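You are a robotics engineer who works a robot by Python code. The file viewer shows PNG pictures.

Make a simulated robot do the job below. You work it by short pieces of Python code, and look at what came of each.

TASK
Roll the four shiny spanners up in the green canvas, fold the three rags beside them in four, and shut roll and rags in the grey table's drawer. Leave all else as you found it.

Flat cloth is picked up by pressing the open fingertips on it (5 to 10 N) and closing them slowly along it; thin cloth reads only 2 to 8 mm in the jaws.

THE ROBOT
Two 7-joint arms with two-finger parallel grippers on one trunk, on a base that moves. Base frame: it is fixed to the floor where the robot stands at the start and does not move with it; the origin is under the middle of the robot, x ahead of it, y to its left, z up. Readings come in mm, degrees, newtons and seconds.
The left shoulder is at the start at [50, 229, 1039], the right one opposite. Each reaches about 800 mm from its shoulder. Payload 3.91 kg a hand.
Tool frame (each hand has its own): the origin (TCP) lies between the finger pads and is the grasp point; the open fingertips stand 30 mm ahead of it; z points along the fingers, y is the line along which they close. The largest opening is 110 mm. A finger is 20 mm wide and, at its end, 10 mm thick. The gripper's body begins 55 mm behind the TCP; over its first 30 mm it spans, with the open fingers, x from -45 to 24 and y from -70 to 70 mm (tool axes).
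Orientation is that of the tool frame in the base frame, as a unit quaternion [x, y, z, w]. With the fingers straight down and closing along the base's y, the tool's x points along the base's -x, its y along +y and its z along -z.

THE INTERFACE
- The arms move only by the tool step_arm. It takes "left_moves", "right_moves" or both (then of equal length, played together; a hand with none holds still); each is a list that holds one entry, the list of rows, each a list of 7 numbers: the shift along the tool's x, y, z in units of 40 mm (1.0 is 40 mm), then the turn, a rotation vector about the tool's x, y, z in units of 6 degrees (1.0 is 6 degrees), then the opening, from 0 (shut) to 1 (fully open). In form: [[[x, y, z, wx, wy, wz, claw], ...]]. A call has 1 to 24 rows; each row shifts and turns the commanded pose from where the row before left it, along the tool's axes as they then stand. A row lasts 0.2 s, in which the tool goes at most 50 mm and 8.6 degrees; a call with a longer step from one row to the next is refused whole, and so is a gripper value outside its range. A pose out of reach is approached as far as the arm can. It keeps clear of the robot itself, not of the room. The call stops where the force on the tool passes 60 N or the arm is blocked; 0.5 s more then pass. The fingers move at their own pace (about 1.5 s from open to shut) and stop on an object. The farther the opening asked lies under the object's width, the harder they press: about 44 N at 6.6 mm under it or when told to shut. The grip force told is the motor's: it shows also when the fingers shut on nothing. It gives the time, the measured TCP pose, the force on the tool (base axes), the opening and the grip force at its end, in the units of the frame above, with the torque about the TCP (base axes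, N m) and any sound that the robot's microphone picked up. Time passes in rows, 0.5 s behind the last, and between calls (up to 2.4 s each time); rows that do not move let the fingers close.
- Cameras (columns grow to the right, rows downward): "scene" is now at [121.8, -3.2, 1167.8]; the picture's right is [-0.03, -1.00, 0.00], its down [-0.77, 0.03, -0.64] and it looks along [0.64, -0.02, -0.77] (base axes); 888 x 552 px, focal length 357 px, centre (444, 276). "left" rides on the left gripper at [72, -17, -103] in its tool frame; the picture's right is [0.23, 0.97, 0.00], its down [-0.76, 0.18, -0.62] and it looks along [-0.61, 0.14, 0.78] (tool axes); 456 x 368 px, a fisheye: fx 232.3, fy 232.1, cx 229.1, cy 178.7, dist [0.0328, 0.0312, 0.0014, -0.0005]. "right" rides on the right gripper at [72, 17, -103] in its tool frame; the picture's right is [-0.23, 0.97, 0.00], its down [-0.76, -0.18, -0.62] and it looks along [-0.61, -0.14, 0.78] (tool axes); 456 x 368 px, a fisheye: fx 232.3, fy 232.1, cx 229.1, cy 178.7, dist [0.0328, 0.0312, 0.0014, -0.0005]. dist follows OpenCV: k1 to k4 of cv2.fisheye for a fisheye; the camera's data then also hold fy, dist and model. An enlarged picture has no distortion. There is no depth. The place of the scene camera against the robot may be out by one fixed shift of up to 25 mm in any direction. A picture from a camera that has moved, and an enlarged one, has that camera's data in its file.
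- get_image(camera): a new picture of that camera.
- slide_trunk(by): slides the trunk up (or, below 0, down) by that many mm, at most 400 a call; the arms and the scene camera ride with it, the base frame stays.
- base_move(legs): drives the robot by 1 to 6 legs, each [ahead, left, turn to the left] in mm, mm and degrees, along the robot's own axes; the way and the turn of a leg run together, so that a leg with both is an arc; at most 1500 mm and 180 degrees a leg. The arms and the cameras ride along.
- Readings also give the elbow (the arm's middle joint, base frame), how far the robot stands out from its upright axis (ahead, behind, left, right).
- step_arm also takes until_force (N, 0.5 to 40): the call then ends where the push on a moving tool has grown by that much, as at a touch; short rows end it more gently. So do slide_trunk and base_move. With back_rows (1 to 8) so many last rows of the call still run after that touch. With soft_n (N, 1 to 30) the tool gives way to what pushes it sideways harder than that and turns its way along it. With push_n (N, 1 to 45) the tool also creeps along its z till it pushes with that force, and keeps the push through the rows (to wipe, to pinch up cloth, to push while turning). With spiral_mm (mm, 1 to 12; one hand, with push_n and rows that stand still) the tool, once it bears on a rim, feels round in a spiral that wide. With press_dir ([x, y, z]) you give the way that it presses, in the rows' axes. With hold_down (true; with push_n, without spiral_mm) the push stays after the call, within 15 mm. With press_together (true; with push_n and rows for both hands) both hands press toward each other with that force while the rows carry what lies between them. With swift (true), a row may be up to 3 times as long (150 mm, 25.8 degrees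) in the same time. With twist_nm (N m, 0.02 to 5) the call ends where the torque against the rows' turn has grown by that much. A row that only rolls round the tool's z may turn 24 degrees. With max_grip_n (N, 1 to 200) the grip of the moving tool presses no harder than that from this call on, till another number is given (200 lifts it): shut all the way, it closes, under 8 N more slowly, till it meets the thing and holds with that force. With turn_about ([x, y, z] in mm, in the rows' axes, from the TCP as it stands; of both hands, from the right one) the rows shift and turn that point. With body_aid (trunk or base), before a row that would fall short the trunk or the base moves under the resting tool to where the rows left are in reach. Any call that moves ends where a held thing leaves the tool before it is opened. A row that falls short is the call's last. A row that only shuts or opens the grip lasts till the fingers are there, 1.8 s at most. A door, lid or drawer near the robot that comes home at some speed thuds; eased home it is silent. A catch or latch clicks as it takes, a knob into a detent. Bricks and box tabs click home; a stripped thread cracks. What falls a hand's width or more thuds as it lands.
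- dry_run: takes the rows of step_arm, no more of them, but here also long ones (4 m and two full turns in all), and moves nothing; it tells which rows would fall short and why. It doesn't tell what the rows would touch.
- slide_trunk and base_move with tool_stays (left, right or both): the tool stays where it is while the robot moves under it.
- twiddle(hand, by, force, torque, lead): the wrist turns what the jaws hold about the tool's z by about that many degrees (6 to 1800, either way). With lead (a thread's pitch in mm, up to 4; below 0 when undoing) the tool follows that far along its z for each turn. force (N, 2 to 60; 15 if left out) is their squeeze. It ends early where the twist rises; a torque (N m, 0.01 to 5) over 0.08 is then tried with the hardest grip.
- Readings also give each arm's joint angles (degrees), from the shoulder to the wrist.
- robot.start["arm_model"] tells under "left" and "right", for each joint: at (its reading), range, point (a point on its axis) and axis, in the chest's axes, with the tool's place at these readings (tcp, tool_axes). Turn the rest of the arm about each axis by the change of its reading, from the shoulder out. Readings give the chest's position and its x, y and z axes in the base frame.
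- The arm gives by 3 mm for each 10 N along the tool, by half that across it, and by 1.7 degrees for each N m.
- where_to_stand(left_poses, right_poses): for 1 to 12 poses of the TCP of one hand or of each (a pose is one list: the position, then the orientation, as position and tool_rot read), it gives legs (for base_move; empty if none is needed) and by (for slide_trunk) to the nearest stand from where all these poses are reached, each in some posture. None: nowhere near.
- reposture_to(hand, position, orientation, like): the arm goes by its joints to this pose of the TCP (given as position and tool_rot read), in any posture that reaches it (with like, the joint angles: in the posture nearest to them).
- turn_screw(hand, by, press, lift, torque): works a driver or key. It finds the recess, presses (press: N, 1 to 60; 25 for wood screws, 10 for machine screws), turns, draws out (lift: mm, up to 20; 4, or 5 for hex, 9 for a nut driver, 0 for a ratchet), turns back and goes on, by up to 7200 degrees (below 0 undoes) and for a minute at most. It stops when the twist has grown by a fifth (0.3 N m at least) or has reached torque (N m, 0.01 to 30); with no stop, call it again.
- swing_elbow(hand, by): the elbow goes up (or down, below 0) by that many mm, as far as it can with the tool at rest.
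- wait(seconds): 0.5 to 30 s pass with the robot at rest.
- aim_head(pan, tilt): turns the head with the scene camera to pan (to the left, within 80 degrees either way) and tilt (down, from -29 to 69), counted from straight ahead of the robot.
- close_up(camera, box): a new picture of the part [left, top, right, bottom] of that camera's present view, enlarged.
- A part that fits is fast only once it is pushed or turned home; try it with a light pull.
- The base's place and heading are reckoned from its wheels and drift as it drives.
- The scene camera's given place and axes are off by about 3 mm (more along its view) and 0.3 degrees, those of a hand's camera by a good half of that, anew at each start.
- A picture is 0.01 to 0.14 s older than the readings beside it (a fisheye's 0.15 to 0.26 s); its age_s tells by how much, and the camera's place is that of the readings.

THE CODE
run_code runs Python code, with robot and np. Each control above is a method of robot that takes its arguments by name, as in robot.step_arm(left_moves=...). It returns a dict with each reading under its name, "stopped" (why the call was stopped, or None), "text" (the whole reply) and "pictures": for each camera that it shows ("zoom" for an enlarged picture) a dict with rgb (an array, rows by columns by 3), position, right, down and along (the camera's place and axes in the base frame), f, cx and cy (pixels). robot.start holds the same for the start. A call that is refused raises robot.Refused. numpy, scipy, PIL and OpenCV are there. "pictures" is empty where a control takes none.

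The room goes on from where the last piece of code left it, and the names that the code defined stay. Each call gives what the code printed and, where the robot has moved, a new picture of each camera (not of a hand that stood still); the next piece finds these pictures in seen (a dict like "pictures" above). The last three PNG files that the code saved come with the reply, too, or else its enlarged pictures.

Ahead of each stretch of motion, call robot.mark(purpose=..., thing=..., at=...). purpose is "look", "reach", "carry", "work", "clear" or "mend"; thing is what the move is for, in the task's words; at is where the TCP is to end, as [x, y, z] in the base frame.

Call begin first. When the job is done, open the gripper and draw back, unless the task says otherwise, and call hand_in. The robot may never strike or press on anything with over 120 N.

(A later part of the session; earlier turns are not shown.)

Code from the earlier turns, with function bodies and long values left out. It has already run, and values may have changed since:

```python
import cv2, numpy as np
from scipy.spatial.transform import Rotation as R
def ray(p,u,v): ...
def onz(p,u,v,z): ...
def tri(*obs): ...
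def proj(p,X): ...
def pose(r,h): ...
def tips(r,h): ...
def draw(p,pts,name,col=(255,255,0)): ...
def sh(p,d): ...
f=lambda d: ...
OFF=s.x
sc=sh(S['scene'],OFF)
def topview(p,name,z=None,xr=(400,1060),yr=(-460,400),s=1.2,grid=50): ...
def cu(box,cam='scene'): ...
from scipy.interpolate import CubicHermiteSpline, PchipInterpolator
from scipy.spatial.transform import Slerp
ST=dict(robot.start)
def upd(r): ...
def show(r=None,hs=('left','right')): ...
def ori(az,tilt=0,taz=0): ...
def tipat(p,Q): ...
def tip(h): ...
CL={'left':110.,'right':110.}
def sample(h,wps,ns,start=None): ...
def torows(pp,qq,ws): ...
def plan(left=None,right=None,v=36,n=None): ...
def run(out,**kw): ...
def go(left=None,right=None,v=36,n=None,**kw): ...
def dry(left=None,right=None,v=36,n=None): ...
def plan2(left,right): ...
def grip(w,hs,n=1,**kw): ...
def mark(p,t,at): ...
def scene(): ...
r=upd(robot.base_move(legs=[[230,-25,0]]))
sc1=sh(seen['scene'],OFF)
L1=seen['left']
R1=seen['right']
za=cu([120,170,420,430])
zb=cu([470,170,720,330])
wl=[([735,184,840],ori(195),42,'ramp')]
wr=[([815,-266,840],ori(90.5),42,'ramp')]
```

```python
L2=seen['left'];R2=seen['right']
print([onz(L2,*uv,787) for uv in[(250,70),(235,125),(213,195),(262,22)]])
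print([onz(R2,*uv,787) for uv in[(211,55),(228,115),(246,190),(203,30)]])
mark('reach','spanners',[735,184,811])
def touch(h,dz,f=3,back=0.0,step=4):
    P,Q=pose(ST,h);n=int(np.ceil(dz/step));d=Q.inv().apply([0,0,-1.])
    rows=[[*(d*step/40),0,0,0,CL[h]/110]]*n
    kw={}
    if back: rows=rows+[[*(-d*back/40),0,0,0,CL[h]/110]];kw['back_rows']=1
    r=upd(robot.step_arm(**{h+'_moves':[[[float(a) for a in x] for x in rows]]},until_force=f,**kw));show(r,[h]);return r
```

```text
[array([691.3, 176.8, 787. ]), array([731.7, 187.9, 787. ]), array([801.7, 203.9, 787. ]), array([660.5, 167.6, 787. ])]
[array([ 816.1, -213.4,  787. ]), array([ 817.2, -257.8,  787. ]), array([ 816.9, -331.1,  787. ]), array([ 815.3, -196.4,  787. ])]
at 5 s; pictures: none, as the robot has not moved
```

```python
go([([735,188,821],ori(194),36)],[([817,-266,821],ori(90),36)],v=10)
touch('left',20,f=3,step=2.5)
touch('right',20,f=3,step=2.5)
```

```text
t 5.5 stopped None
  left [735.  187.6 821.6] z [0.01, 0.0, -1.0] x [-0.97, -0.24, -0.01] F [-0.3 -0.1 -0.3] w 36.6 g 0.1 q [84, 42, -87, 90, -94, 89, -118]
  right [ 817.  -266.   821.1] z [0.0, -0.01, -1.0] x [-0.01, 1.0, -0.01] F [0.1 0.1 0.1] w 36.3 g 0.1 q [83, 32, -82, 63, -98, 91, -60]
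  > left joints allow a turn about the tool's z of: [50.0, -290.0]
  > right joints allow a turn about the tool's z of: [230.0, -110.0]
t 7.4 stopped stopped in row 7 (left hand): the force on the tool changed by as much as was asked; the commanded pose now lies on the row's line, as far along as the tool got
  left [735.3 187.7 809.2] z [0.0, 0.0, -1.0] x [-0.97, -0.24, -0.0] F [-0.5  0.2  0.3] w 36.6 g 0.1 q [83, 42, -87, 90, -96, 88, -118]
  > left joints allow a turn about the tool's z of: [50.0, -290.0]
  > stopped in row 7 (left hand): the force on the tool changed by as much as was asked; the commanded pose now lies on the row's line, as far along as the tool got
t 9.0 stopped stopped in row 5 (right hand): the force on the tool changed by as much as was asked; the commanded pose now lies on the row's line, as far along as the tool got
  right [ 816.6 -265.4  813.8] z [0.0, -0.01, -1.0] x [-0.01, 1.0, -0.01] F [0.1 0.1 0.2] w 36.3 g 0.0 q [82, 32, -82, 63, -98, 90, -60]
  > right joints allow a turn about the tool's z of: [230.0, -110.0]
  > stopped in row 5 (right hand): the force on the tool changed by as much as was asked; the commanded pose now lies on the row's line, as far along as the tool got
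at 9 s; pictures: scene, right, left
```

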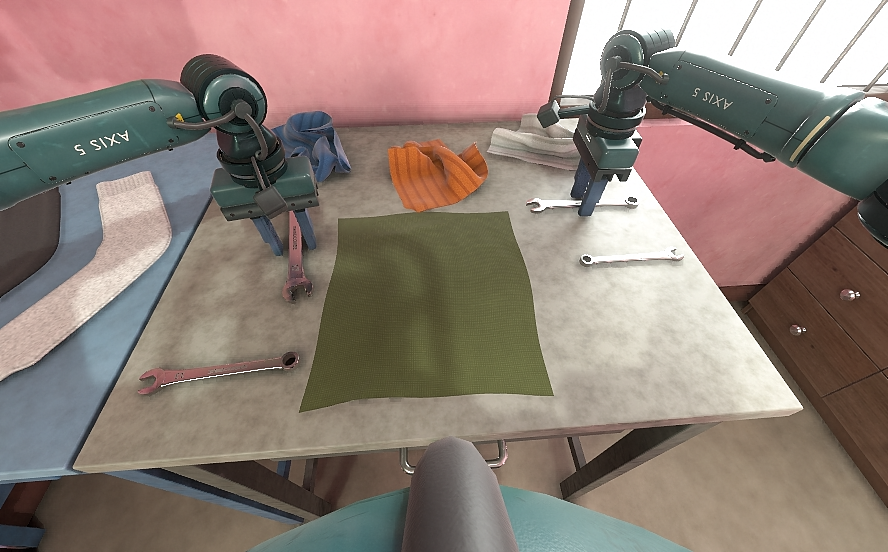

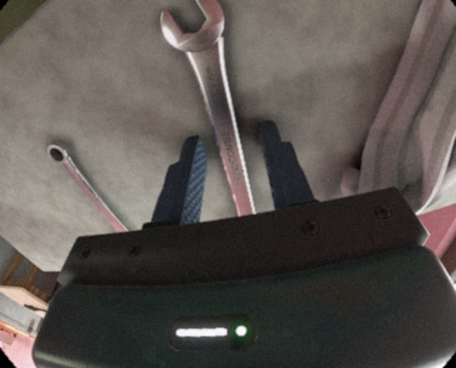

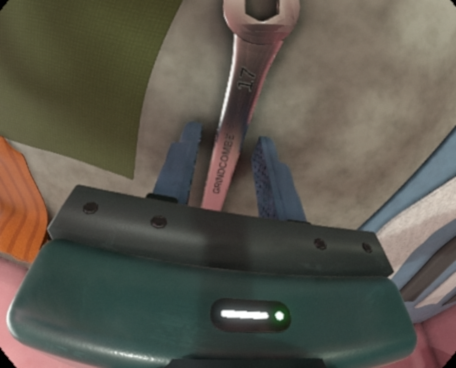

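```python
ZL=809.;ZR=813.5
r=grip(0,['left','right'],max_grip_n=30)
```

```text
t 10.3 stopped None
  left [735.3 187.7 809.2] z [0.0, 0.0, -1.0] x [-0.97, -0.24, -0.0] F [-0.3 -0.3  0. ] w 17.1 g 28.7 q [83, 42, -87, 90, -96, 88, -118]
  right [ 816.5 -265.4  813.8] z [0.0, -0.01, -1.0] x [-0.01, 1.0, -0.01] F [0.1 0.  0.2] w 13.9 g 26.4 q [82, 32, -82, 63, -98, 90, -60]
  > left joints allow a turn about the tool's z of: [50.0, -290.0]
  > right joints allow a turn about the tool's z of: [230.0, -110.0]
at 10 s; pictures: scene, right, left
```

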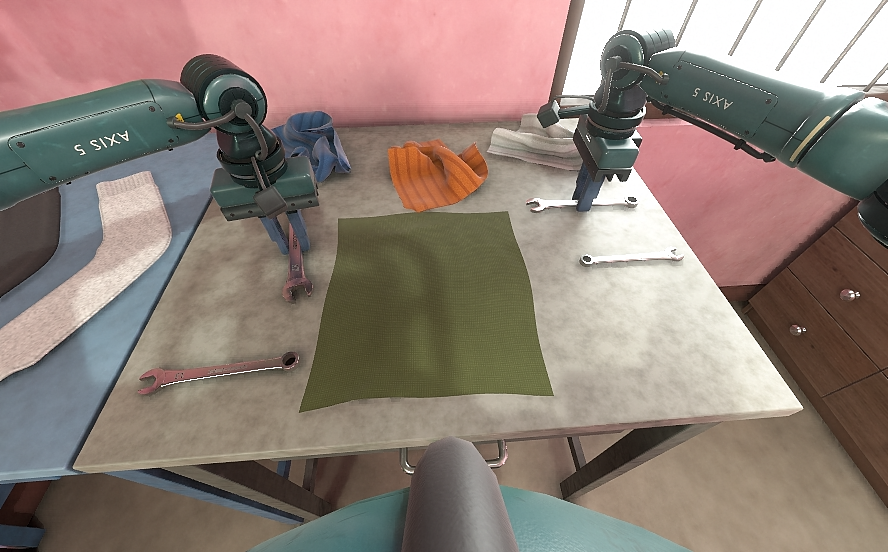

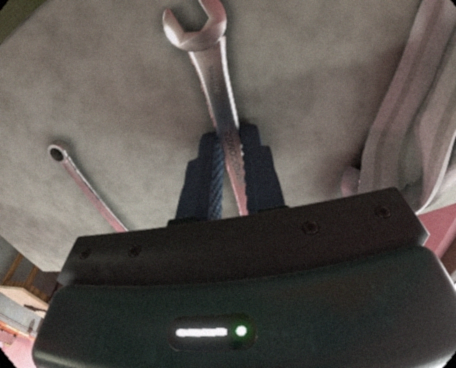

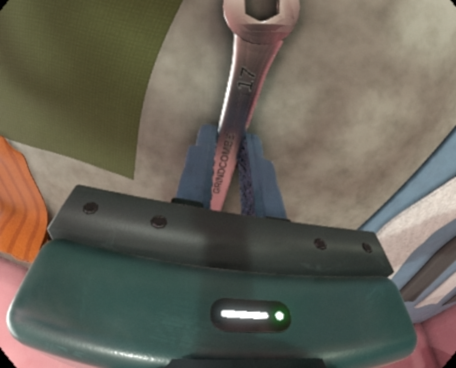

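```python
mark('carry','spanner 17',[585,-19,813])
wl=[([730,180,850],ori(196),None),([600,5,850],ori(265),None),([585,-19,822],ori(270),None)]
wr=[([812,-266,850],ori(90),None),([700,-285,865],ori(90),None),([680,-285,865],ori(90),None)]
dry(wl,wr)
go(wl,wr,v=[20,36,15])
touch('left',14,f=3,step=2.5)
```

```text
13 rows: every row is in reach
t 13.8 stopped None
  left [584.8 -18.9 821.3] z [-0.0, 0.0, -1.0] x [-0.0, -1.0, -0.0] F [ 0.1  0.  -1.4] w 17.1 g 28.4 q [82, 18, -87, 110, -97, 93, 2]
  right [ 680.7 -286.1  864.9] z [0.0, 0.0, -1.0] x [0.0, 1.0, 0.0] F [ 0.1 -0.1 -1. ] w 13.9 g 26.5 q [83, 55, -78, 104, -92, 97, -41]
  > left joints allow a turn about the tool's z of: [170.0, -170.0]
  > right joints allow a turn about the tool's z of: [210.0, -130.0]
t 15.6 stopped stopped in row 6 (left hand): the force on the tool changed by as much as was asked; the commanded pose now lies on the row's line, as far along as the tool got
  left [585.5 -19.2 810.4] z [-0.0, 0.0, -1.0] x [-0.0, -1.0, 0.0] F [-0.9  0.1  0.3] w 17.1 g 28.3 q [81, 18, -88, 110, -98, 92, 1]
  > left joints allow a turn about the tool's z of: [170.0, -170.0]
  > stopped in row 6 (left hand): the force on the tool changed by as much as was asked; the commanded pose now lies on the row's line, as far along as the tool got
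at 16 s; pictures: scene, right, left
```

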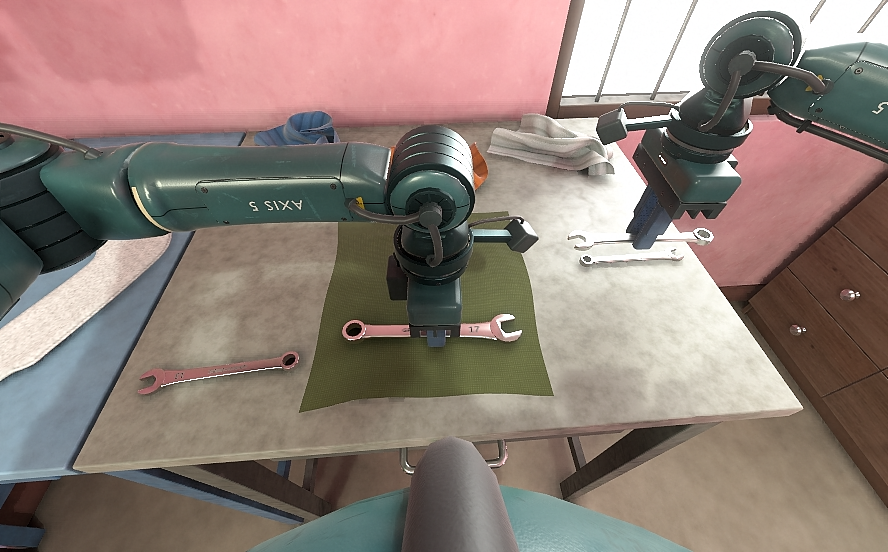

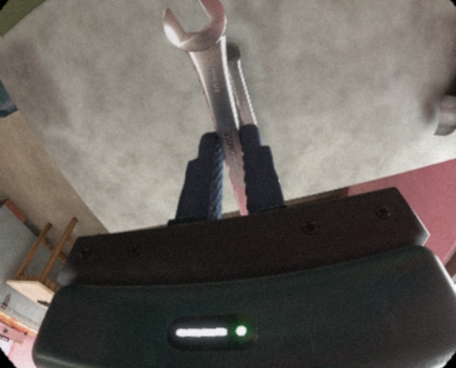

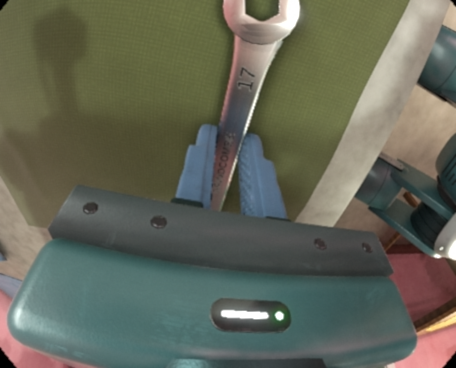

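```python
mark('clear','spanner 17',[585,-19,845])
grip(27,['left'])
mark('carry','spanner 14 (left hand reaches for the 13)',[618,-8,815])
wl=[([583,-10,848],ori(270),30),([545,190,850],ori(277),36),([539,226,835],ori(277.7),36),([539,226,825],ori(277.7),36)]
wr=[([672,-270,865],ori(90),None),([630,-80,860],ori(90),None),([618,-8,842],ori(90),None),([618,-8,826],ori(90),None)]
dry(wl,wr)
go(wl,wr,v=[20,36,25,10])
touch('right',16,f=3,step=2.5)
```

```text
t 17.7 stopped None
  left [585.5 -19.2 810.5] z [-0.0, 0.0, -1.0] x [-0.0, -1.0, 0.0] F [-0.7  0.   0.3] w 27.3 g 0.1 q [81, 18, -88, 110, -98, 92, 1]
  > left joints allow a turn about the tool's z of: [170.0, -170.0]
12 rows: every row is in reach
t 20.9 stopped None
  left [537.6 225.9 823.6] z [0.0, 0.0, -1.0] x [0.13, -0.99, -0.0] F [-0.3 -0.3  0. ] w 36.3 g 0.1 q [77, 70, -82, 137, -96, 90, -17]
  right [618.1  -8.  825.5] z [-0.0, -0.0, -1.0] x [0.0, 1.0, -0.0] F [ 0.1 -0.1 -0.8] w 13.9 g 26.6 q [81, 13, -84, 100, -98, 95, -4]
  > left joints allow a turn about the tool's z of: [150.0, -190.0]
  > right joints allow a turn about the tool's z of: [180.0, -160.0]
t 23.0 stopped stopped in row 7 (right hand): the force on the tool changed by as much as was asked; the commanded pose now lies on the row's line, as far along as the tool got
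  right [618.4  -7.8 811.7] z [-0.0, -0.0, -1.0] x [0.0, 1.0, -0.0] F [0.  0.  0.3] w 13.9 g 26.4 q [80, 13, -86, 100, -100, 94, -4]
  > right joints allow a turn about the tool's z of: [180.0, -160.0]
  > stopped in row 7 (right hand): the force on the tool changed by as much as was asked; the commanded pose now lies on the row's line, as far along as the tool got
at 23 s; pictures: scene, right, left
```

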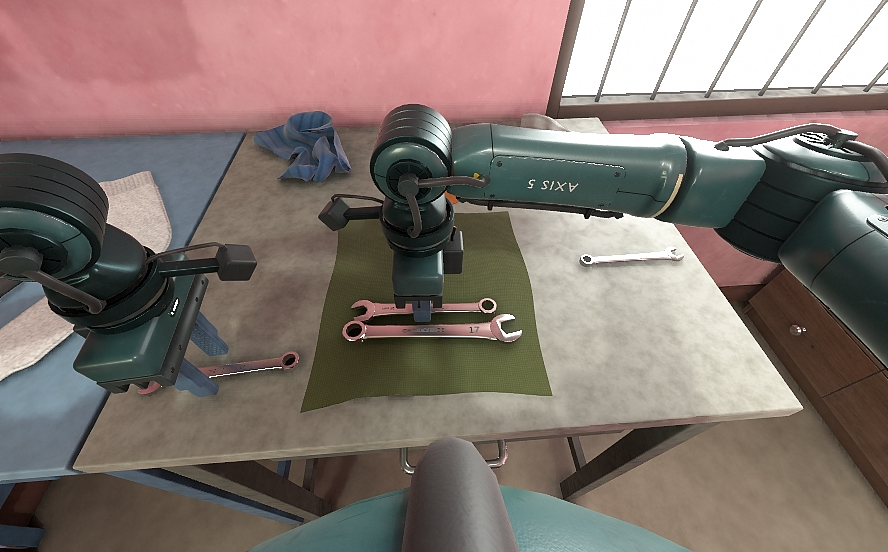

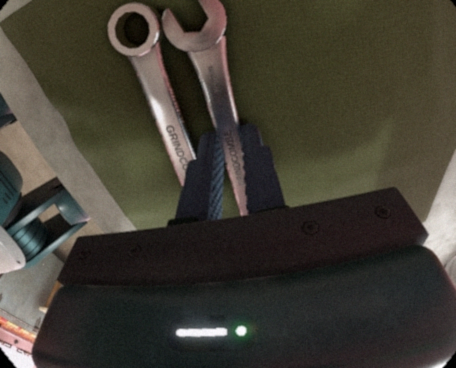

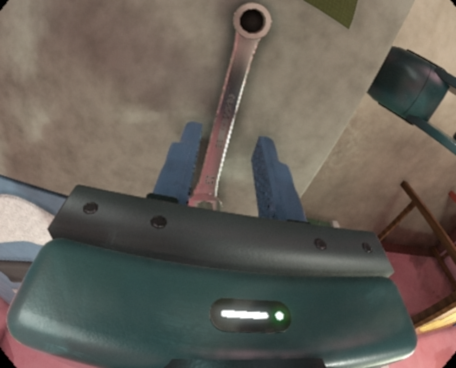

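```python
L3=seen['left']
a,b,c=[onz(L3,*uv,785) for uv in[(252,21),(228,110),(208,190)]];print(a,b,c)
d=(c-a)/np.linalg.norm(c-a);g=a+d*(226-a[1])/d[1];print(g,np.degrees(np.arctan2(d[1],d[0])))
mark('reach','spanner 13 (right hand lets go of the 14)',[g[0],226,809])
P,Q=pose(ST,'right')
go([([g[0],226,816],ori(277.7),34)],[(P,Q,21)],n=[3])
touch('left',12,f=3,step=2.5)
grip(0,['left'])
```

```text
[551.7 152.7 785. ] [544.5 209.4 785. ] [535.5 279.5 785. ]
[542.3 226.  785. ] 97.2516615660616
t 23.8 stopped None
  left [542.3 225.5 816.5] z [-0.0, 0.0, -1.0] x [0.13, -0.99, -0.0] F [-0.3 -0.2 -0.6] w 33.2 g 0.0 q [76, 70, -83, 135, -97, 90, -17]
  right [618.4  -7.8 811.9] z [-0.0, -0.0, -1.0] x [0.0, 1.0, -0.0] F [0. 0. 0.] w 20.8 g 0.0 q [80, 13, -86, 100, -100, 94, -4]
  > left joints allow a turn about the tool's z of: [150.0, -190.0]
  > right joints allow a turn about the tool's z of: [180.0, -160.0]
t 25.2 stopped stopped in row 5 (left hand): the force on the tool changed by as much as was asked; the commanded pose now lies on the row's line, as far along as the tool got
  left [541.9 225.6 809.5] z [-0.0, 0.0, -1.0] x [0.13, -0.99, -0.0] F [0.2 0.  0.4] w 33.2 g 0.0 q [75, 70, -83, 135, -99, 89, -17]
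  > left joints allow a turn about the tool's z of: [150.0, -190.0]
  > stopped in row 5 (left hand): the force on the tool changed by as much as was asked; the commanded pose now lies on the row's line, as far along as the tool got
t 26.7 stopped None
  left [541.9 225.6 809.5] z [-0.0, 0.0, -1.0] x [0.13, -0.99, -0.0] F [ 0.2 -0.2 -0.2] w 12.7 g 26.3 q [75, 70, -83, 135, -99, 89, -17]
  > left joints allow a turn about the tool's z of: [150.0, -190.0]
at 27 s; pictures: scene, right, left
```

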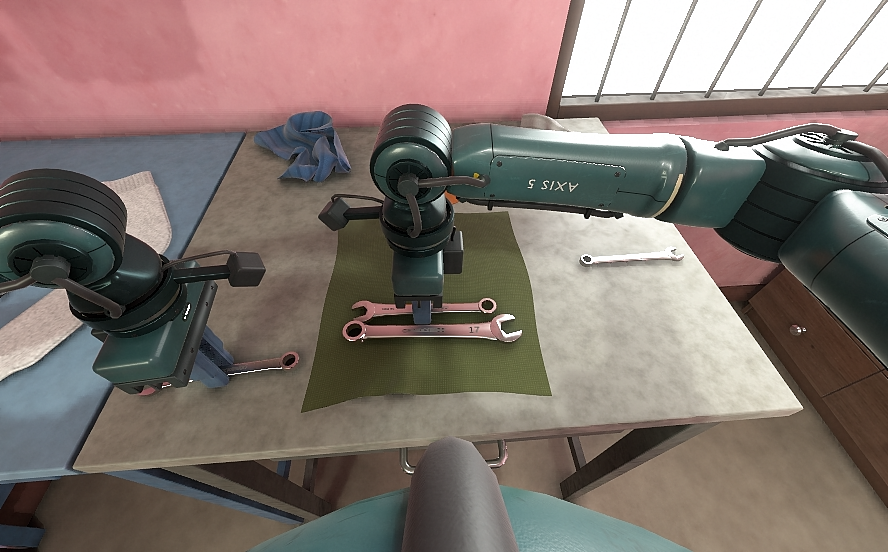

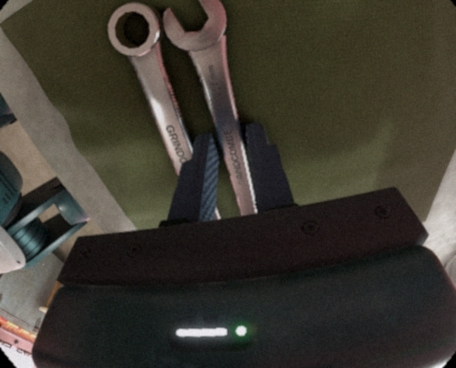

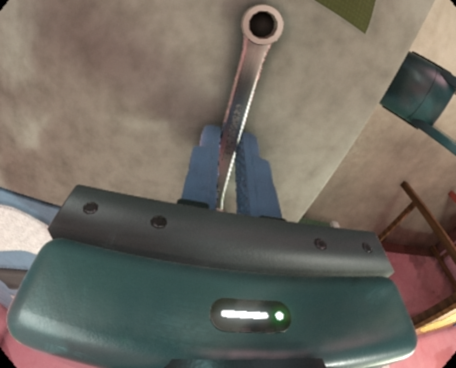

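```python
mark('carry','spanner 13 (right hand reaches for the smallest)',[588,-4,818])
wl=[([545,215,850],ori(277),None),([580,50,858],ori(272),None),([588,-3,845],ori(270),None),([588,-3,830],ori(270),None)]
wr=[([620,-20,850],ori(90),21),([682,-255,852],ori(92),34),([694,-302,838],ori(93),34),([694,-302,826],ori(93),34)]
dry(wl,wr)
go(wl,wr,v=[20,36,25,10])
touch('left',18,f=2.5,step=2.5)
```

```text
12 rows: every row is in reach
t 30.2 stopped None
  left [588.6  -2.9 830.9] z [0.0, -0.0, -1.0] x [-0.0, -1.0, 0.0] F [-0.5 -0.3 -0.6] w 12.7 g 26.3 q [82, 21, -85, 112, -97, 95, 0]
  right [ 694.2 -302.   826.1] z [-0.0, -0.0, -1.0] x [-0.05, 1.0, 0.0] F [0.1 0.  0.2] w 33.8 g 0.1 q [78, 55, -79, 100, -96, 93, -49]
  > left joints allow a turn about the tool's z of: [170.0, -170.0]
  > right joints allow a turn about the tool's z of: [220.0, -120.0]
t 32.0 stopped stopped in row 7 (left hand): the force on the tool changed by as much as was asked; the commanded pose now lies on the row's line, as far along as the tool got
  left [589.   -2.7 818.9] z [0.0, 0.0, -1.0] x [0.0, -1.0, 0.0] F [-0.4 -0.1  0.3] w 12.7 g 26.4 q [80, 21, -86, 112, -98, 94, 0]
  > left joints allow a turn about the tool's z of: [170.0, -170.0]
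  > stopped in row 7 (left hand): the force on the tool changed by as much as was asked; the commanded pose now lies on the row's line, as far along as the tool got
at 32 s; pictures: scene, right, left
```

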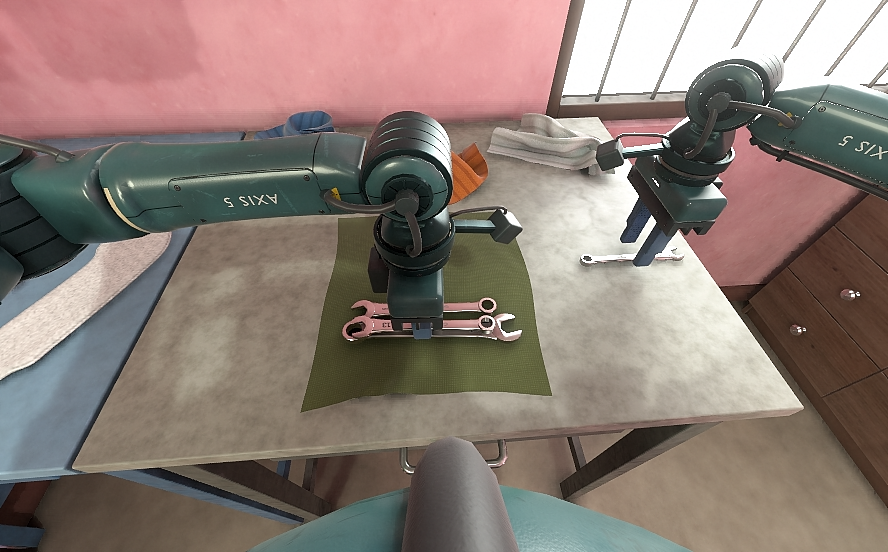

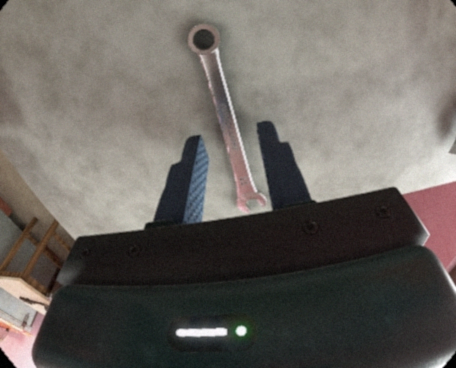

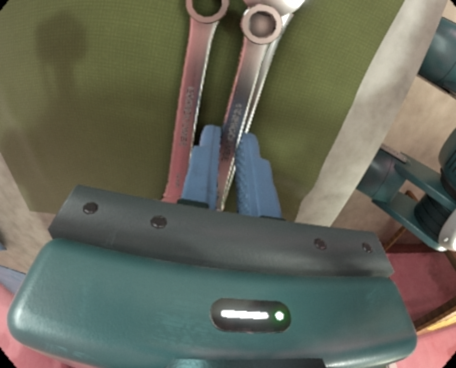

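```python
R3=seen['right']
a,b,c=[onz(R3,*uv,787) for uv in[(204,39),(225,110),(243,180)]];print(a,b,c)
d=(c-a)/np.linalg.norm(c-a);g=a+d*(-303-a[1])/d[1];print(g,np.degrees(np.arctan2(-d[1],-d[0])))
mark('reach','smallest spanner (left hand lets go of the 13)',[g[0],-303,812])
P,Q=pose(ST,'left')
go([(P,Q,24)],[([g[0],-303,819],ori(93),32)],n=[3])
touch('right',12,f=3,step=2.5)
grip(0,['right'])
```

```text
[ 691.5 -237.2  787. ] [ 695.1 -284.   787. ] [ 698.2 -343.7  787. ]
[ 695.6 -303.   787. ] 93.55934208936223
t 33.0 stopped None
  left [588.9  -2.8 818.9] z [0.0, 0.0, -1.0] x [0.0, -1.0, 0.0] F [-0.3 -0.2  0.2] w 23.6 g 0.0 q [80, 21, -86, 112, -98, 94, 0]
  right [ 695.5 -303.   818.8] z [-0.0, -0.0, -1.0] x [-0.05, 1.0, 0.0] F [ 0.4 -0.3 -0.1] w 31.0 g 0.0 q [78, 55, -79, 100, -97, 92, -49]
  > left joints allow a turn about the tool's z of: [170.0, -170.0]
  > right joints allow a turn about the tool's z of: [220.0, -120.0]
t 34.5 stopped stopped in row 5 (right hand): the force on the tool changed by as much as was asked; the commanded pose now lies on the row's line, as far along as the tool got
  right [ 695.7 -303.   811.8] z [-0.0, -0.0, -1.0] x [-0.05, 1.0, 0.0] F [ 0.1 -0.3  0.3] w 31.0 g 0.0 q [77, 55, -79, 99, -97, 91, -49]
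  > right joints allow a turn about the tool's z of: [220.0, -120.0]
  > stopped in row 5 (right hand): the force on the tool changed by as much as was asked; the commanded pose now lies on the row's line, as far along as the tool got
t 35.6 stopped None
  right [ 695.6 -302.9  811.9] z [-0.0, -0.0, -1.0] x [-0.05, 1.0, 0.0] F [ 0.2  0.  -0.2] w 10.8 g 28.6 q [77, 55, -79, 100, -97, 91, -49]
  > right joints allow a turn about the tool's z of: [220.0, -120.0]
at 36 s; pictures: scene, right, left
```

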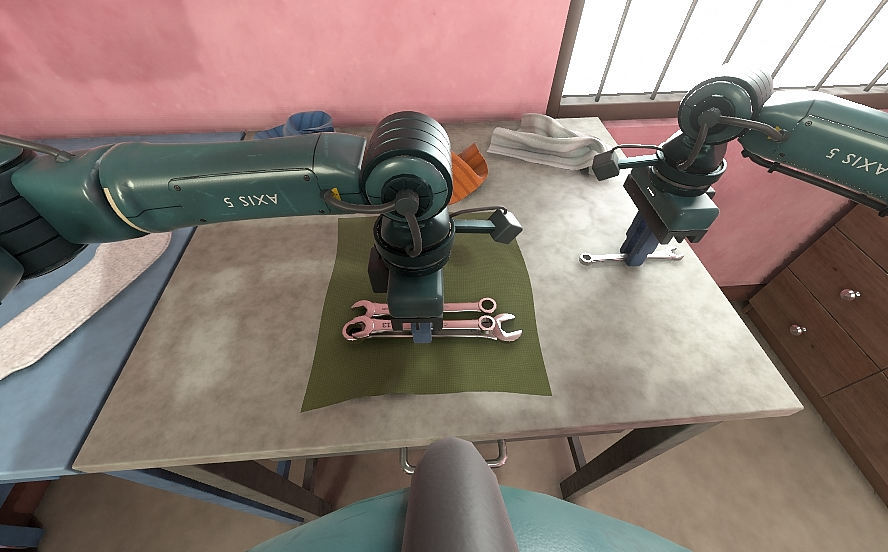

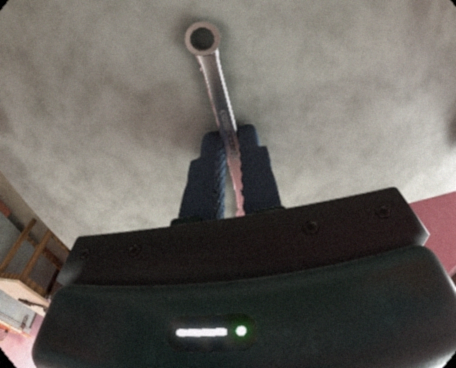

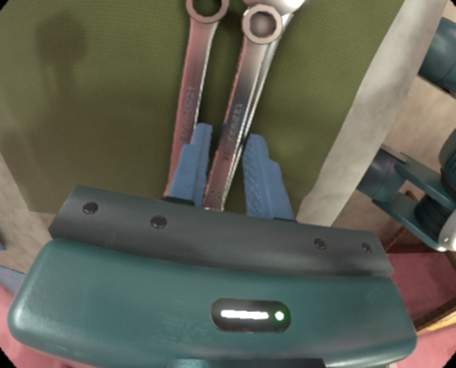

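```python
mark('carry','smallest spanner',[615,-8,819])
wl=[([586,10,856],ori(270),26),([540,190,860],ori(270),28),([525,205,860],ori(270),28),([522,205,855],ori(270),28)]
wr=[([690,-290,850],ori(93),None),([630,-80,860],ori(90),None),([615,-9,845],ori(90),None),([615,-9,830],ori(90),None)]
dry(wl,wr)
go(wl,wr,v=[20,36,25,10])
touch('right',18,f=2.5,step=2.5)
```

```text
13 rows: every row is in reach
t 39.0 stopped None
  left [522.1 205.2 854.7] z [0.0, 0.0, -1.0] x [0.0, -1.0, 0.0] F [-0.2 -0.3  0.4] w 26.7 g 0.0 q [79, 67, -77, 140, -90, 95, -18]
  right [614.8  -9.  829.4] z [-0.0, 0.0, -1.0] x [-0.0, 1.0, 0.0] F [ 0.1  0.  -0.5] w 10.8 g 28.6 q [80, 14, -83, 101, -99, 96, -4]
  > left joints allow a turn about the tool's z of: [150.0, -190.0]
  > right joints allow a turn about the tool's z of: [180.0, -170.0]
t 40.9 stopped stopped in row 7 (right hand): the force on the tool changed by as much as was asked; the commanded pose now lies on the row's line, as far along as the tool got
  right [614.3  -9.6 818.4] z [0.0, 0.0, -1.0] x [-0.0, 1.0, 0.0] F [0.  0.2 0.6] w 10.8 g 28.3 q [79, 14, -84, 101, -100, 96, -4]
  > right joints allow a turn about the tool's z of: [180.0, -170.0]
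  > stopped in row 7 (right hand): the force on the tool changed by as much as was asked; the commanded pose now lies on the row's line, as far along as the tool got
at 41 s; pictures: scene, right, left
```

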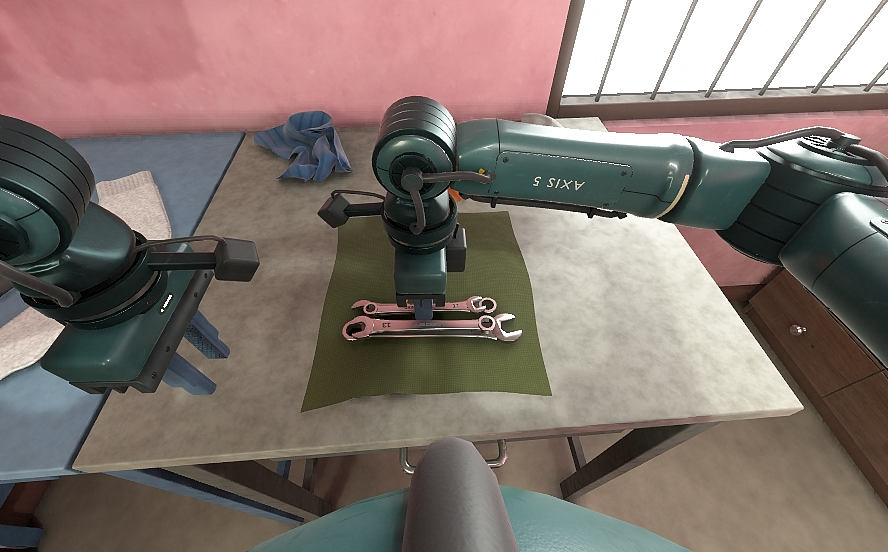

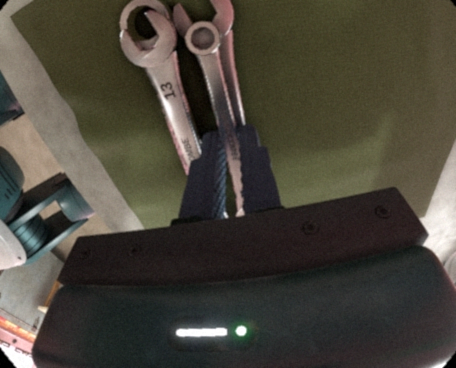

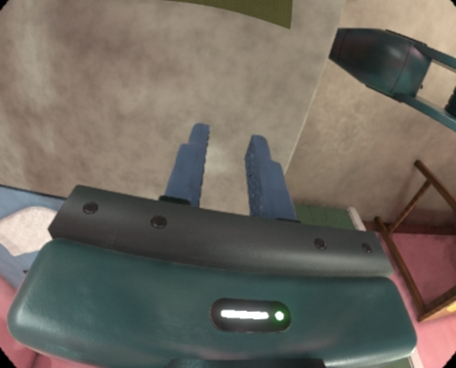

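```python
print('NL corner',onz(seen['left'],291,28,780),onz(seen['right'],12,15,782))
s2=sh(seen['scene'],OFF);print(onz(s2,301.5,411.5,782),onz(s2,551.5,395.5,782),onz(s2,530,394.5,782),onz(s2,322,407,782))
mark('clear','smallest spanner',[614,-10,852])
grip(20,['right'])
mark('reach','canvas front edge',[514,104,822])
wl=[([521,200,855],ori(270),28),([516,130,845],ori(270),28),([514,104,824],ori(270),28)]
wr=[([612,-15,852],ori(90),20),([540,-112,850],ori(90),28),([520,-120,826],ori(90),28)]
dry(wl,wr)
go(wl,wr,v=[18,34,18])
```

```text
NL corner [495.  127.3 780. ] [499.1 118.3 782. ]
[491.  123.4 782. ] [ 499.3 -143.6  782. ] [ 501.1 -120.5  782. ] [495.1 102.7 782. ]
t 41.4 stopped None
  right [614.3  -9.6 818.4] z [0.0, 0.0, -1.0] x [-0.0, 1.0, 0.0] F [ 0.2  0.  -0.1] w 19.8 g 0.0 q [79, 14, -84, 101, -100, 96, -4]
  > right joints allow a turn about the tool's z of: [180.0, -170.0]
6 rows: every row is in reach
t 43.4 stopped None
  left [513.7 103.5 823.6] z [0.0, 0.0, -1.0] x [0.0, -1.0, -0.0] F [ 0.  -0.4 -0.2] w 26.7 g 0.0 q [76, 43, -82, 137, -98, 96, 3]
  right [ 519.9 -120.2  825.2] z [0.0, -0.0, -1.0] x [0.0, 1.0, -0.0] F [0.1 0.  0. ] w 27.9 g 0.1 q [76, 36, -82, 133, -98, 98, 7]
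  > left joints allow a turn about the tool's z of: [170.0, -170.0]
  > right joints allow a turn about the tool's z of: [170.0, -180.0]
at 43 s; pictures: scene, right, left
```

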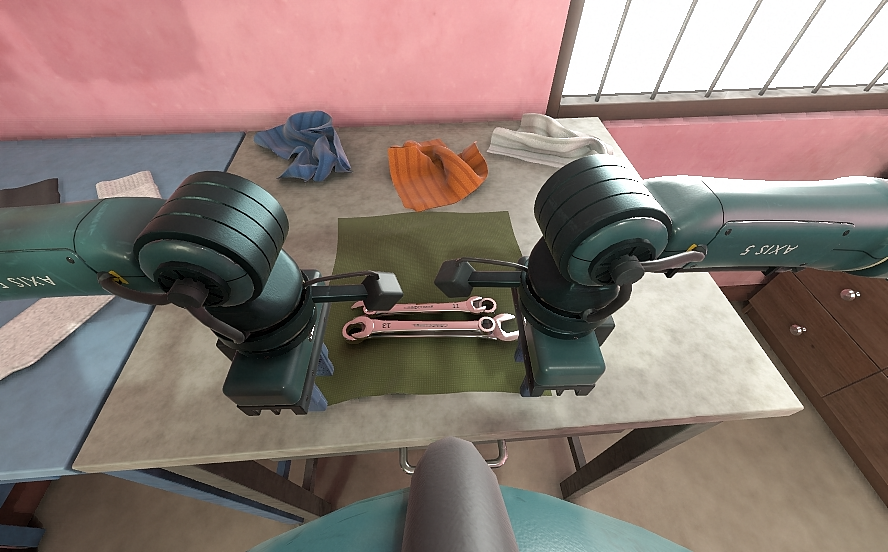

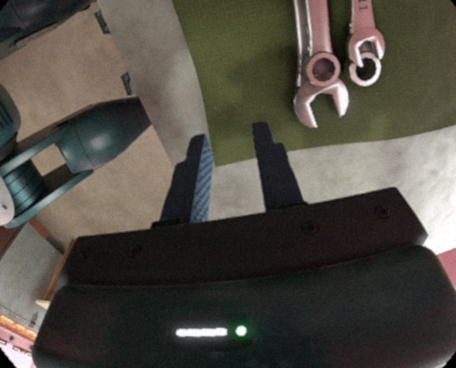

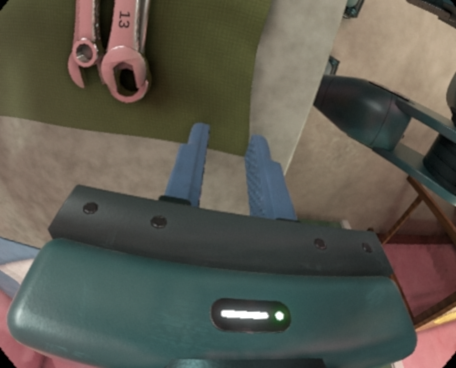

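```python
L4=seen['left'];R4=seen['right']
print([onz(L4,*uv,780) for uv in[(246,155),(250,125),(252,80),(265,20)]])
print([onz(R4,*uv,783) for uv in[(215,166),(208,130),(198,80),(180,20)]])
print('spanner heads',onz(L4,125,84,788),onz(L4,150,80,785),onz(L4,68,65,785),onz(R4,294,105,788),onz(R4,382,68,788))
```

```text
[array([496.5, 120.2, 780. ]), array([500.4,  95.6, 780. ]), array([507.7,  64.5, 780. ]), array([510.1,  26.7, 780. ])]
[array([ 503.2, -146.3,  783. ]), array([ 506.6, -115.4,  783. ]), array([510.2, -79.5, 783. ]), array([510.4, -41. , 783. ])]
spanner heads [586.   79.9 788. ] [570.5  75.9 785. ] [629.8  72.2 785. ] [ 566.6 -107.7  788. ] [630.2 -90.6 788. ]
at 43 s; pictures: none, as the robot has not moved
```

```python
mark('reach','canvas front edge',[519,104,810])
go([([519.5,104,812.5],ori(270),28)],[([526.5,-120,814.5],ori(90),28)],v=6)
def pinch(hs,f=7,n0=4,n1=6,g=200):
    out={}
    for h in hs:
        w=CL[h];ws=[w]*n0+list(np.linspace(w,0,n1+1)[1:])+[0,0]
        out[h]=[[0,0,0,0,0,0,float(x/110)] for x in ws]
    r=run(out,push_n=f,max_grip_n=g);show(r,hs);return r
pinch(['left','right'])
```

```text
t 44.5 stopped None
  left [519.4 104.5 812.9] z [0.0, 0.0, -1.0] x [0.0, -1.0, 0.0] F [-0.4 -0.2  0.2] w 26.7 g 0.1 q [75, 44, -83, 136, -100, 96, 1]
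  right [ 526.5 -119.9  814.3] z [-0.01, -0.0, -1.0] x [-0.01, 1.0, -0.0] F [ 0.1 -0.1  0. ] w 27.9 g 0.2 q [75, 36, -83, 132, -100, 97, 4]
  > left joints allow a turn about the tool's z of: [170.0, -170.0]
  > right joints allow a turn about the tool's z of: [170.0, -170.0]
t 52.6 stopped None
  left [519.5 104.  810.3] z [0.0, -0.0, -1.0] x [-0.0, -1.0, 0.0] F [-0.9  0.4  7.5] w 1.6 g 43.8 q [74, 43, -83, 136, -101, 95, 1]
  right [ 527.8 -119.   811.3] z [0.0, -0.0, -1.0] x [-0.01, 1.0, -0.0] F [1.5 0.  7.2] w 1.9 g 10.0 q [75, 36, -83, 131, -101, 97, 4]
  > left joints allow a turn about the tool's z of: [170.0, -170.0]
  > right joints allow a turn about the tool's z of: [170.0, -170.0]
at 53 s; pictures: scene, right, left
```

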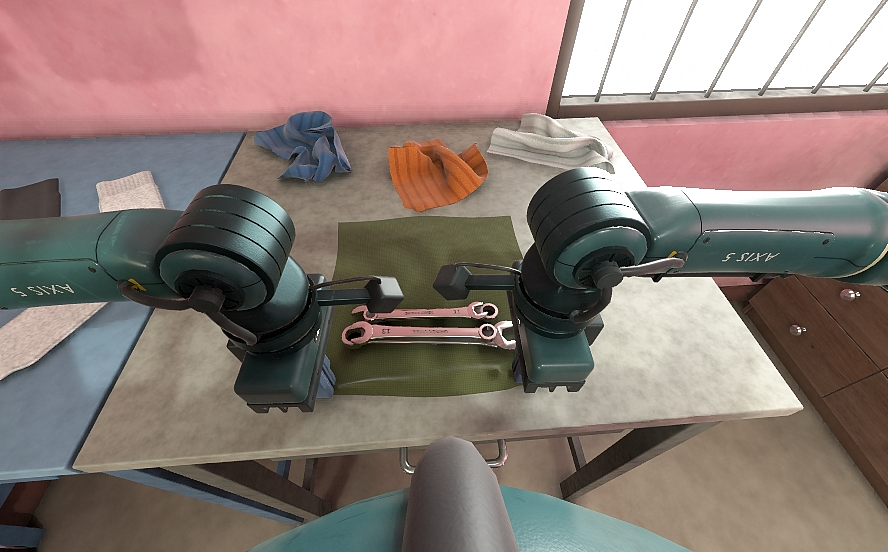

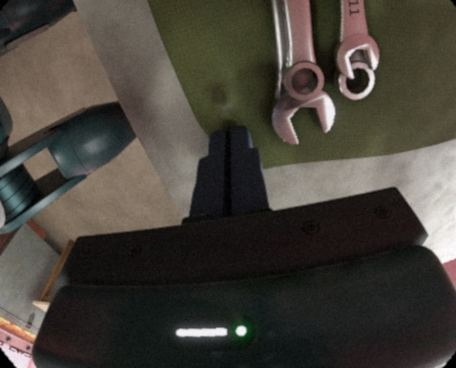

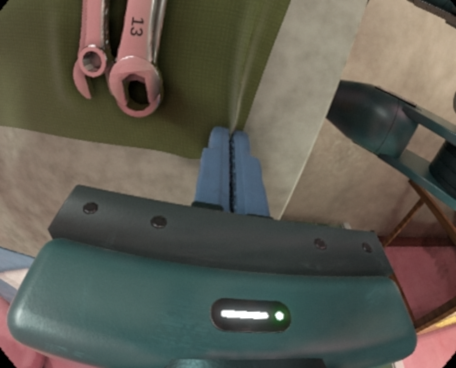

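```python
a=cu([170,80,290,190],'left');b=cu([170,80,290,190],'right');c=cu([290,290,570,430])
```

```text
at 53 s; pictures: 068_zoom.png, 069_zoom.png, 070_zoom.png
```

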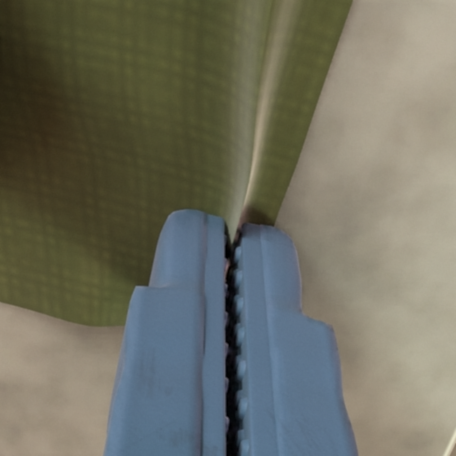

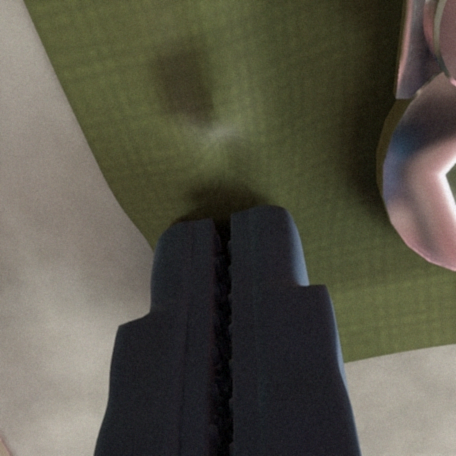

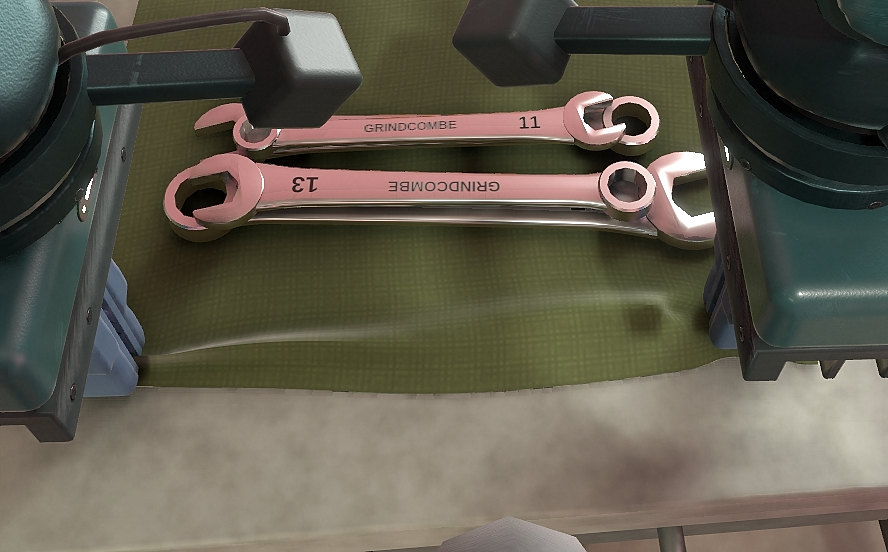

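```python
mark('work','canvas front edge over the spanners',[545,104,848])
go([([524,104,830],ori(270),0),([545,104,848],ori(270),0)],[([531,-119,831],ori(90),0),([547,-119,849],ori(90),0)],v=9)
```

```text
t 54.3 stopped None
  left [545.4 104.4 845.2] z [-0.01, -0.0, -1.0] x [0.0, -1.0, 0.0] F [-0.1 -0.7  0.3] w 1.6 g 43.7 q [78, 43, -79, 131, -94, 98, -3]
  right [ 545.6 -119.4  846.5] z [-0.0, -0.0, -1.0] x [0.0, 1.0, -0.0] F [ 0.3  0.3 -0.6] w 1.9 g 9.7 q [79, 35, -79, 128, -94, 99, 2]
  > left joints allow a turn about the tool's z of: [170.0, -170.0]
  > right joints allow a turn about the tool's z of: [170.0, -170.0]
at 54 s; pictures: scene, right, left
```

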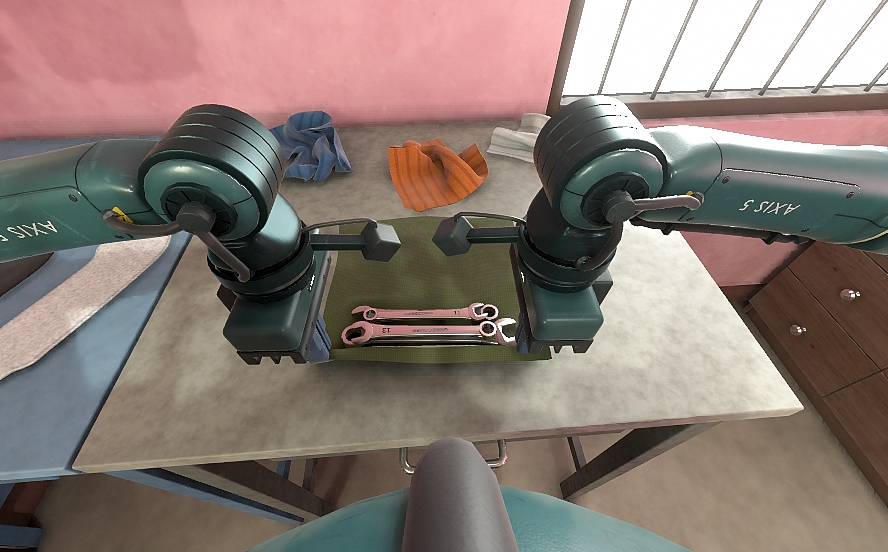

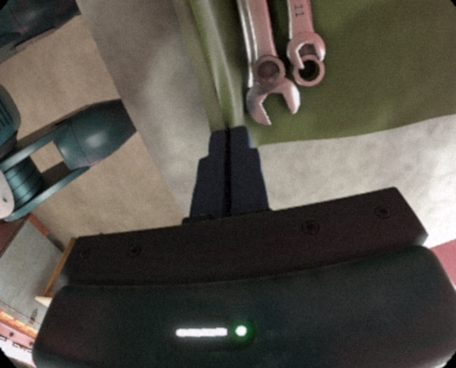

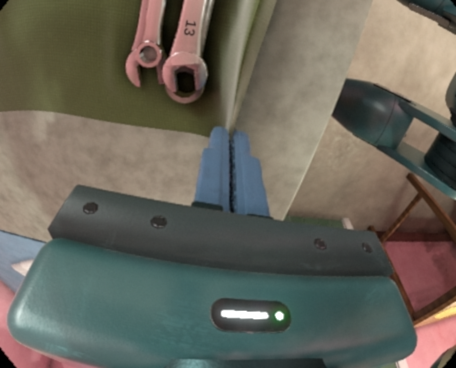

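```python
mark('work','canvas front edge over the spanners',[605,104,842])
go([([575,105,854],ori(270),0),([605,105,843],ori(270),0)],[([575,-120,855],ori(90),0),([605,-120,844],ori(90),0)],v=9)
c=cu([290,250,570,400])
```

```text
t 56.4 stopped None
  left [604.3 104.9 842.9] z [0.0, 0.0, -1.0] x [0.0, -1.0, -0.0] F [-0.8 -0.9  0.2] w 1.6 g 44.5 q [79, 40, -79, 119, -95, 98, -12]
  right [ 605.1 -120.3  843.7] z [-0.0, 0.0, -1.0] x [0.0, 1.0, -0.0] F [-0.1  0.7 -0.1] w 1.9 g 9.4 q [79, 34, -79, 116, -96, 98, -9]
  > left joints allow a turn about the tool's z of: [160.0, -180.0]
  > right joints allow a turn about the tool's z of: [180.0, -160.0]
at 56 s; pictures: scene, right, left, 074_zoom.png
```

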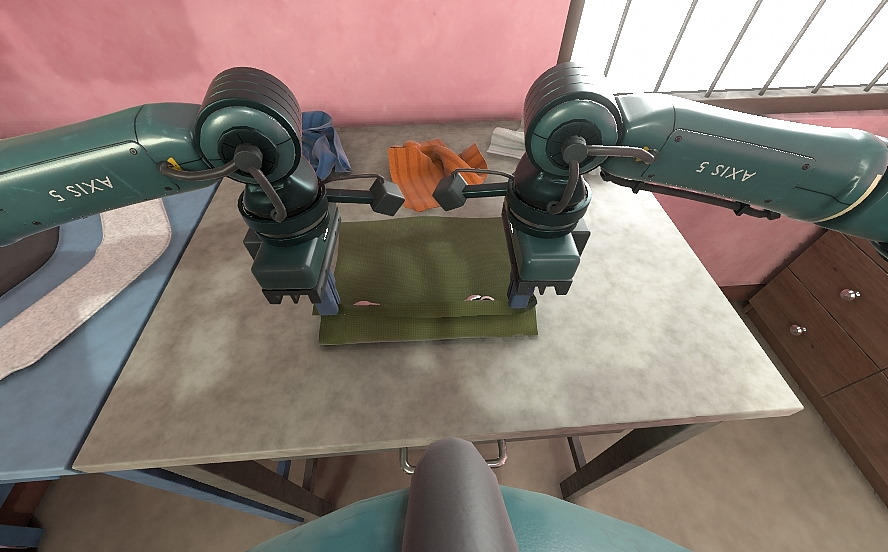

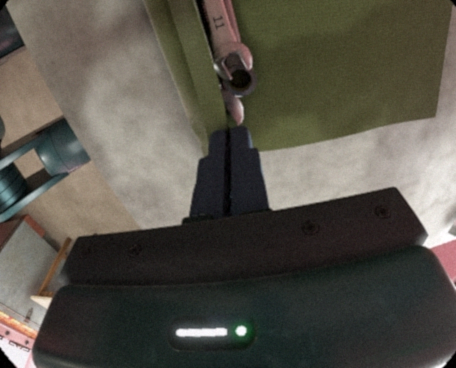

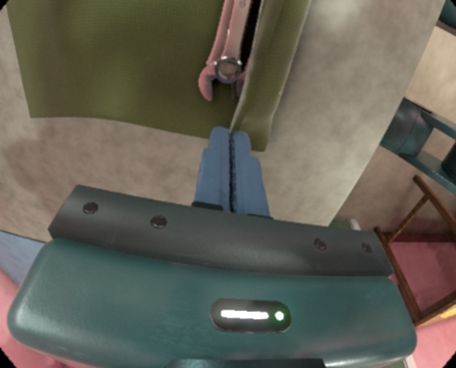

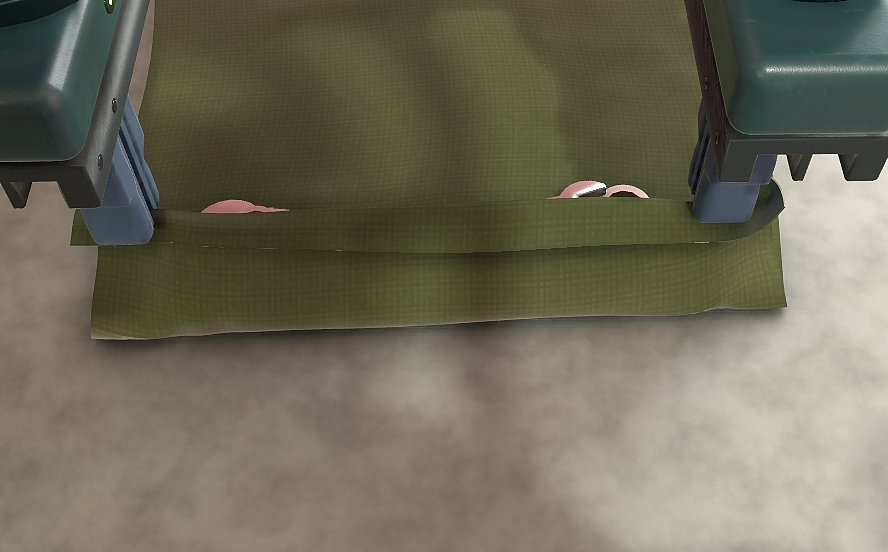

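```python
mark('work','canvas flap over the spanners',[630,105,830])
go([([620,105,838],ori(270),0),([630,105,829],ori(270),0)],[([620,-120,839],ori(90),0),([630,-120,831],ori(90),0)],v=7)
c=cu([290,250,570,400])
```

```text
t 57.8 stopped None
  left [630.8 105.2 829.4] z [0.0, 0.0, -1.0] x [0.0, -1.0, -0.0] F [-0.6 -1.4  0.1] w 1.6 g 43.8 q [78, 39, -80, 113, -98, 96, -17]
  right [ 630.  -119.8  831.1] z [-0.0, 0.0, -1.0] x [0.0, 1.0, -0.0] F [-0.5  0.8  0.1] w 1.9 g 10.4 q [78, 33, -80, 111, -98, 97, -13]
  > left joints allow a turn about the tool's z of: [150.0, -190.0]
  > right joints allow a turn about the tool's z of: [190.0, -150.0]
at 58 s; pictures: scene, right, left, 077_zoom.png
```

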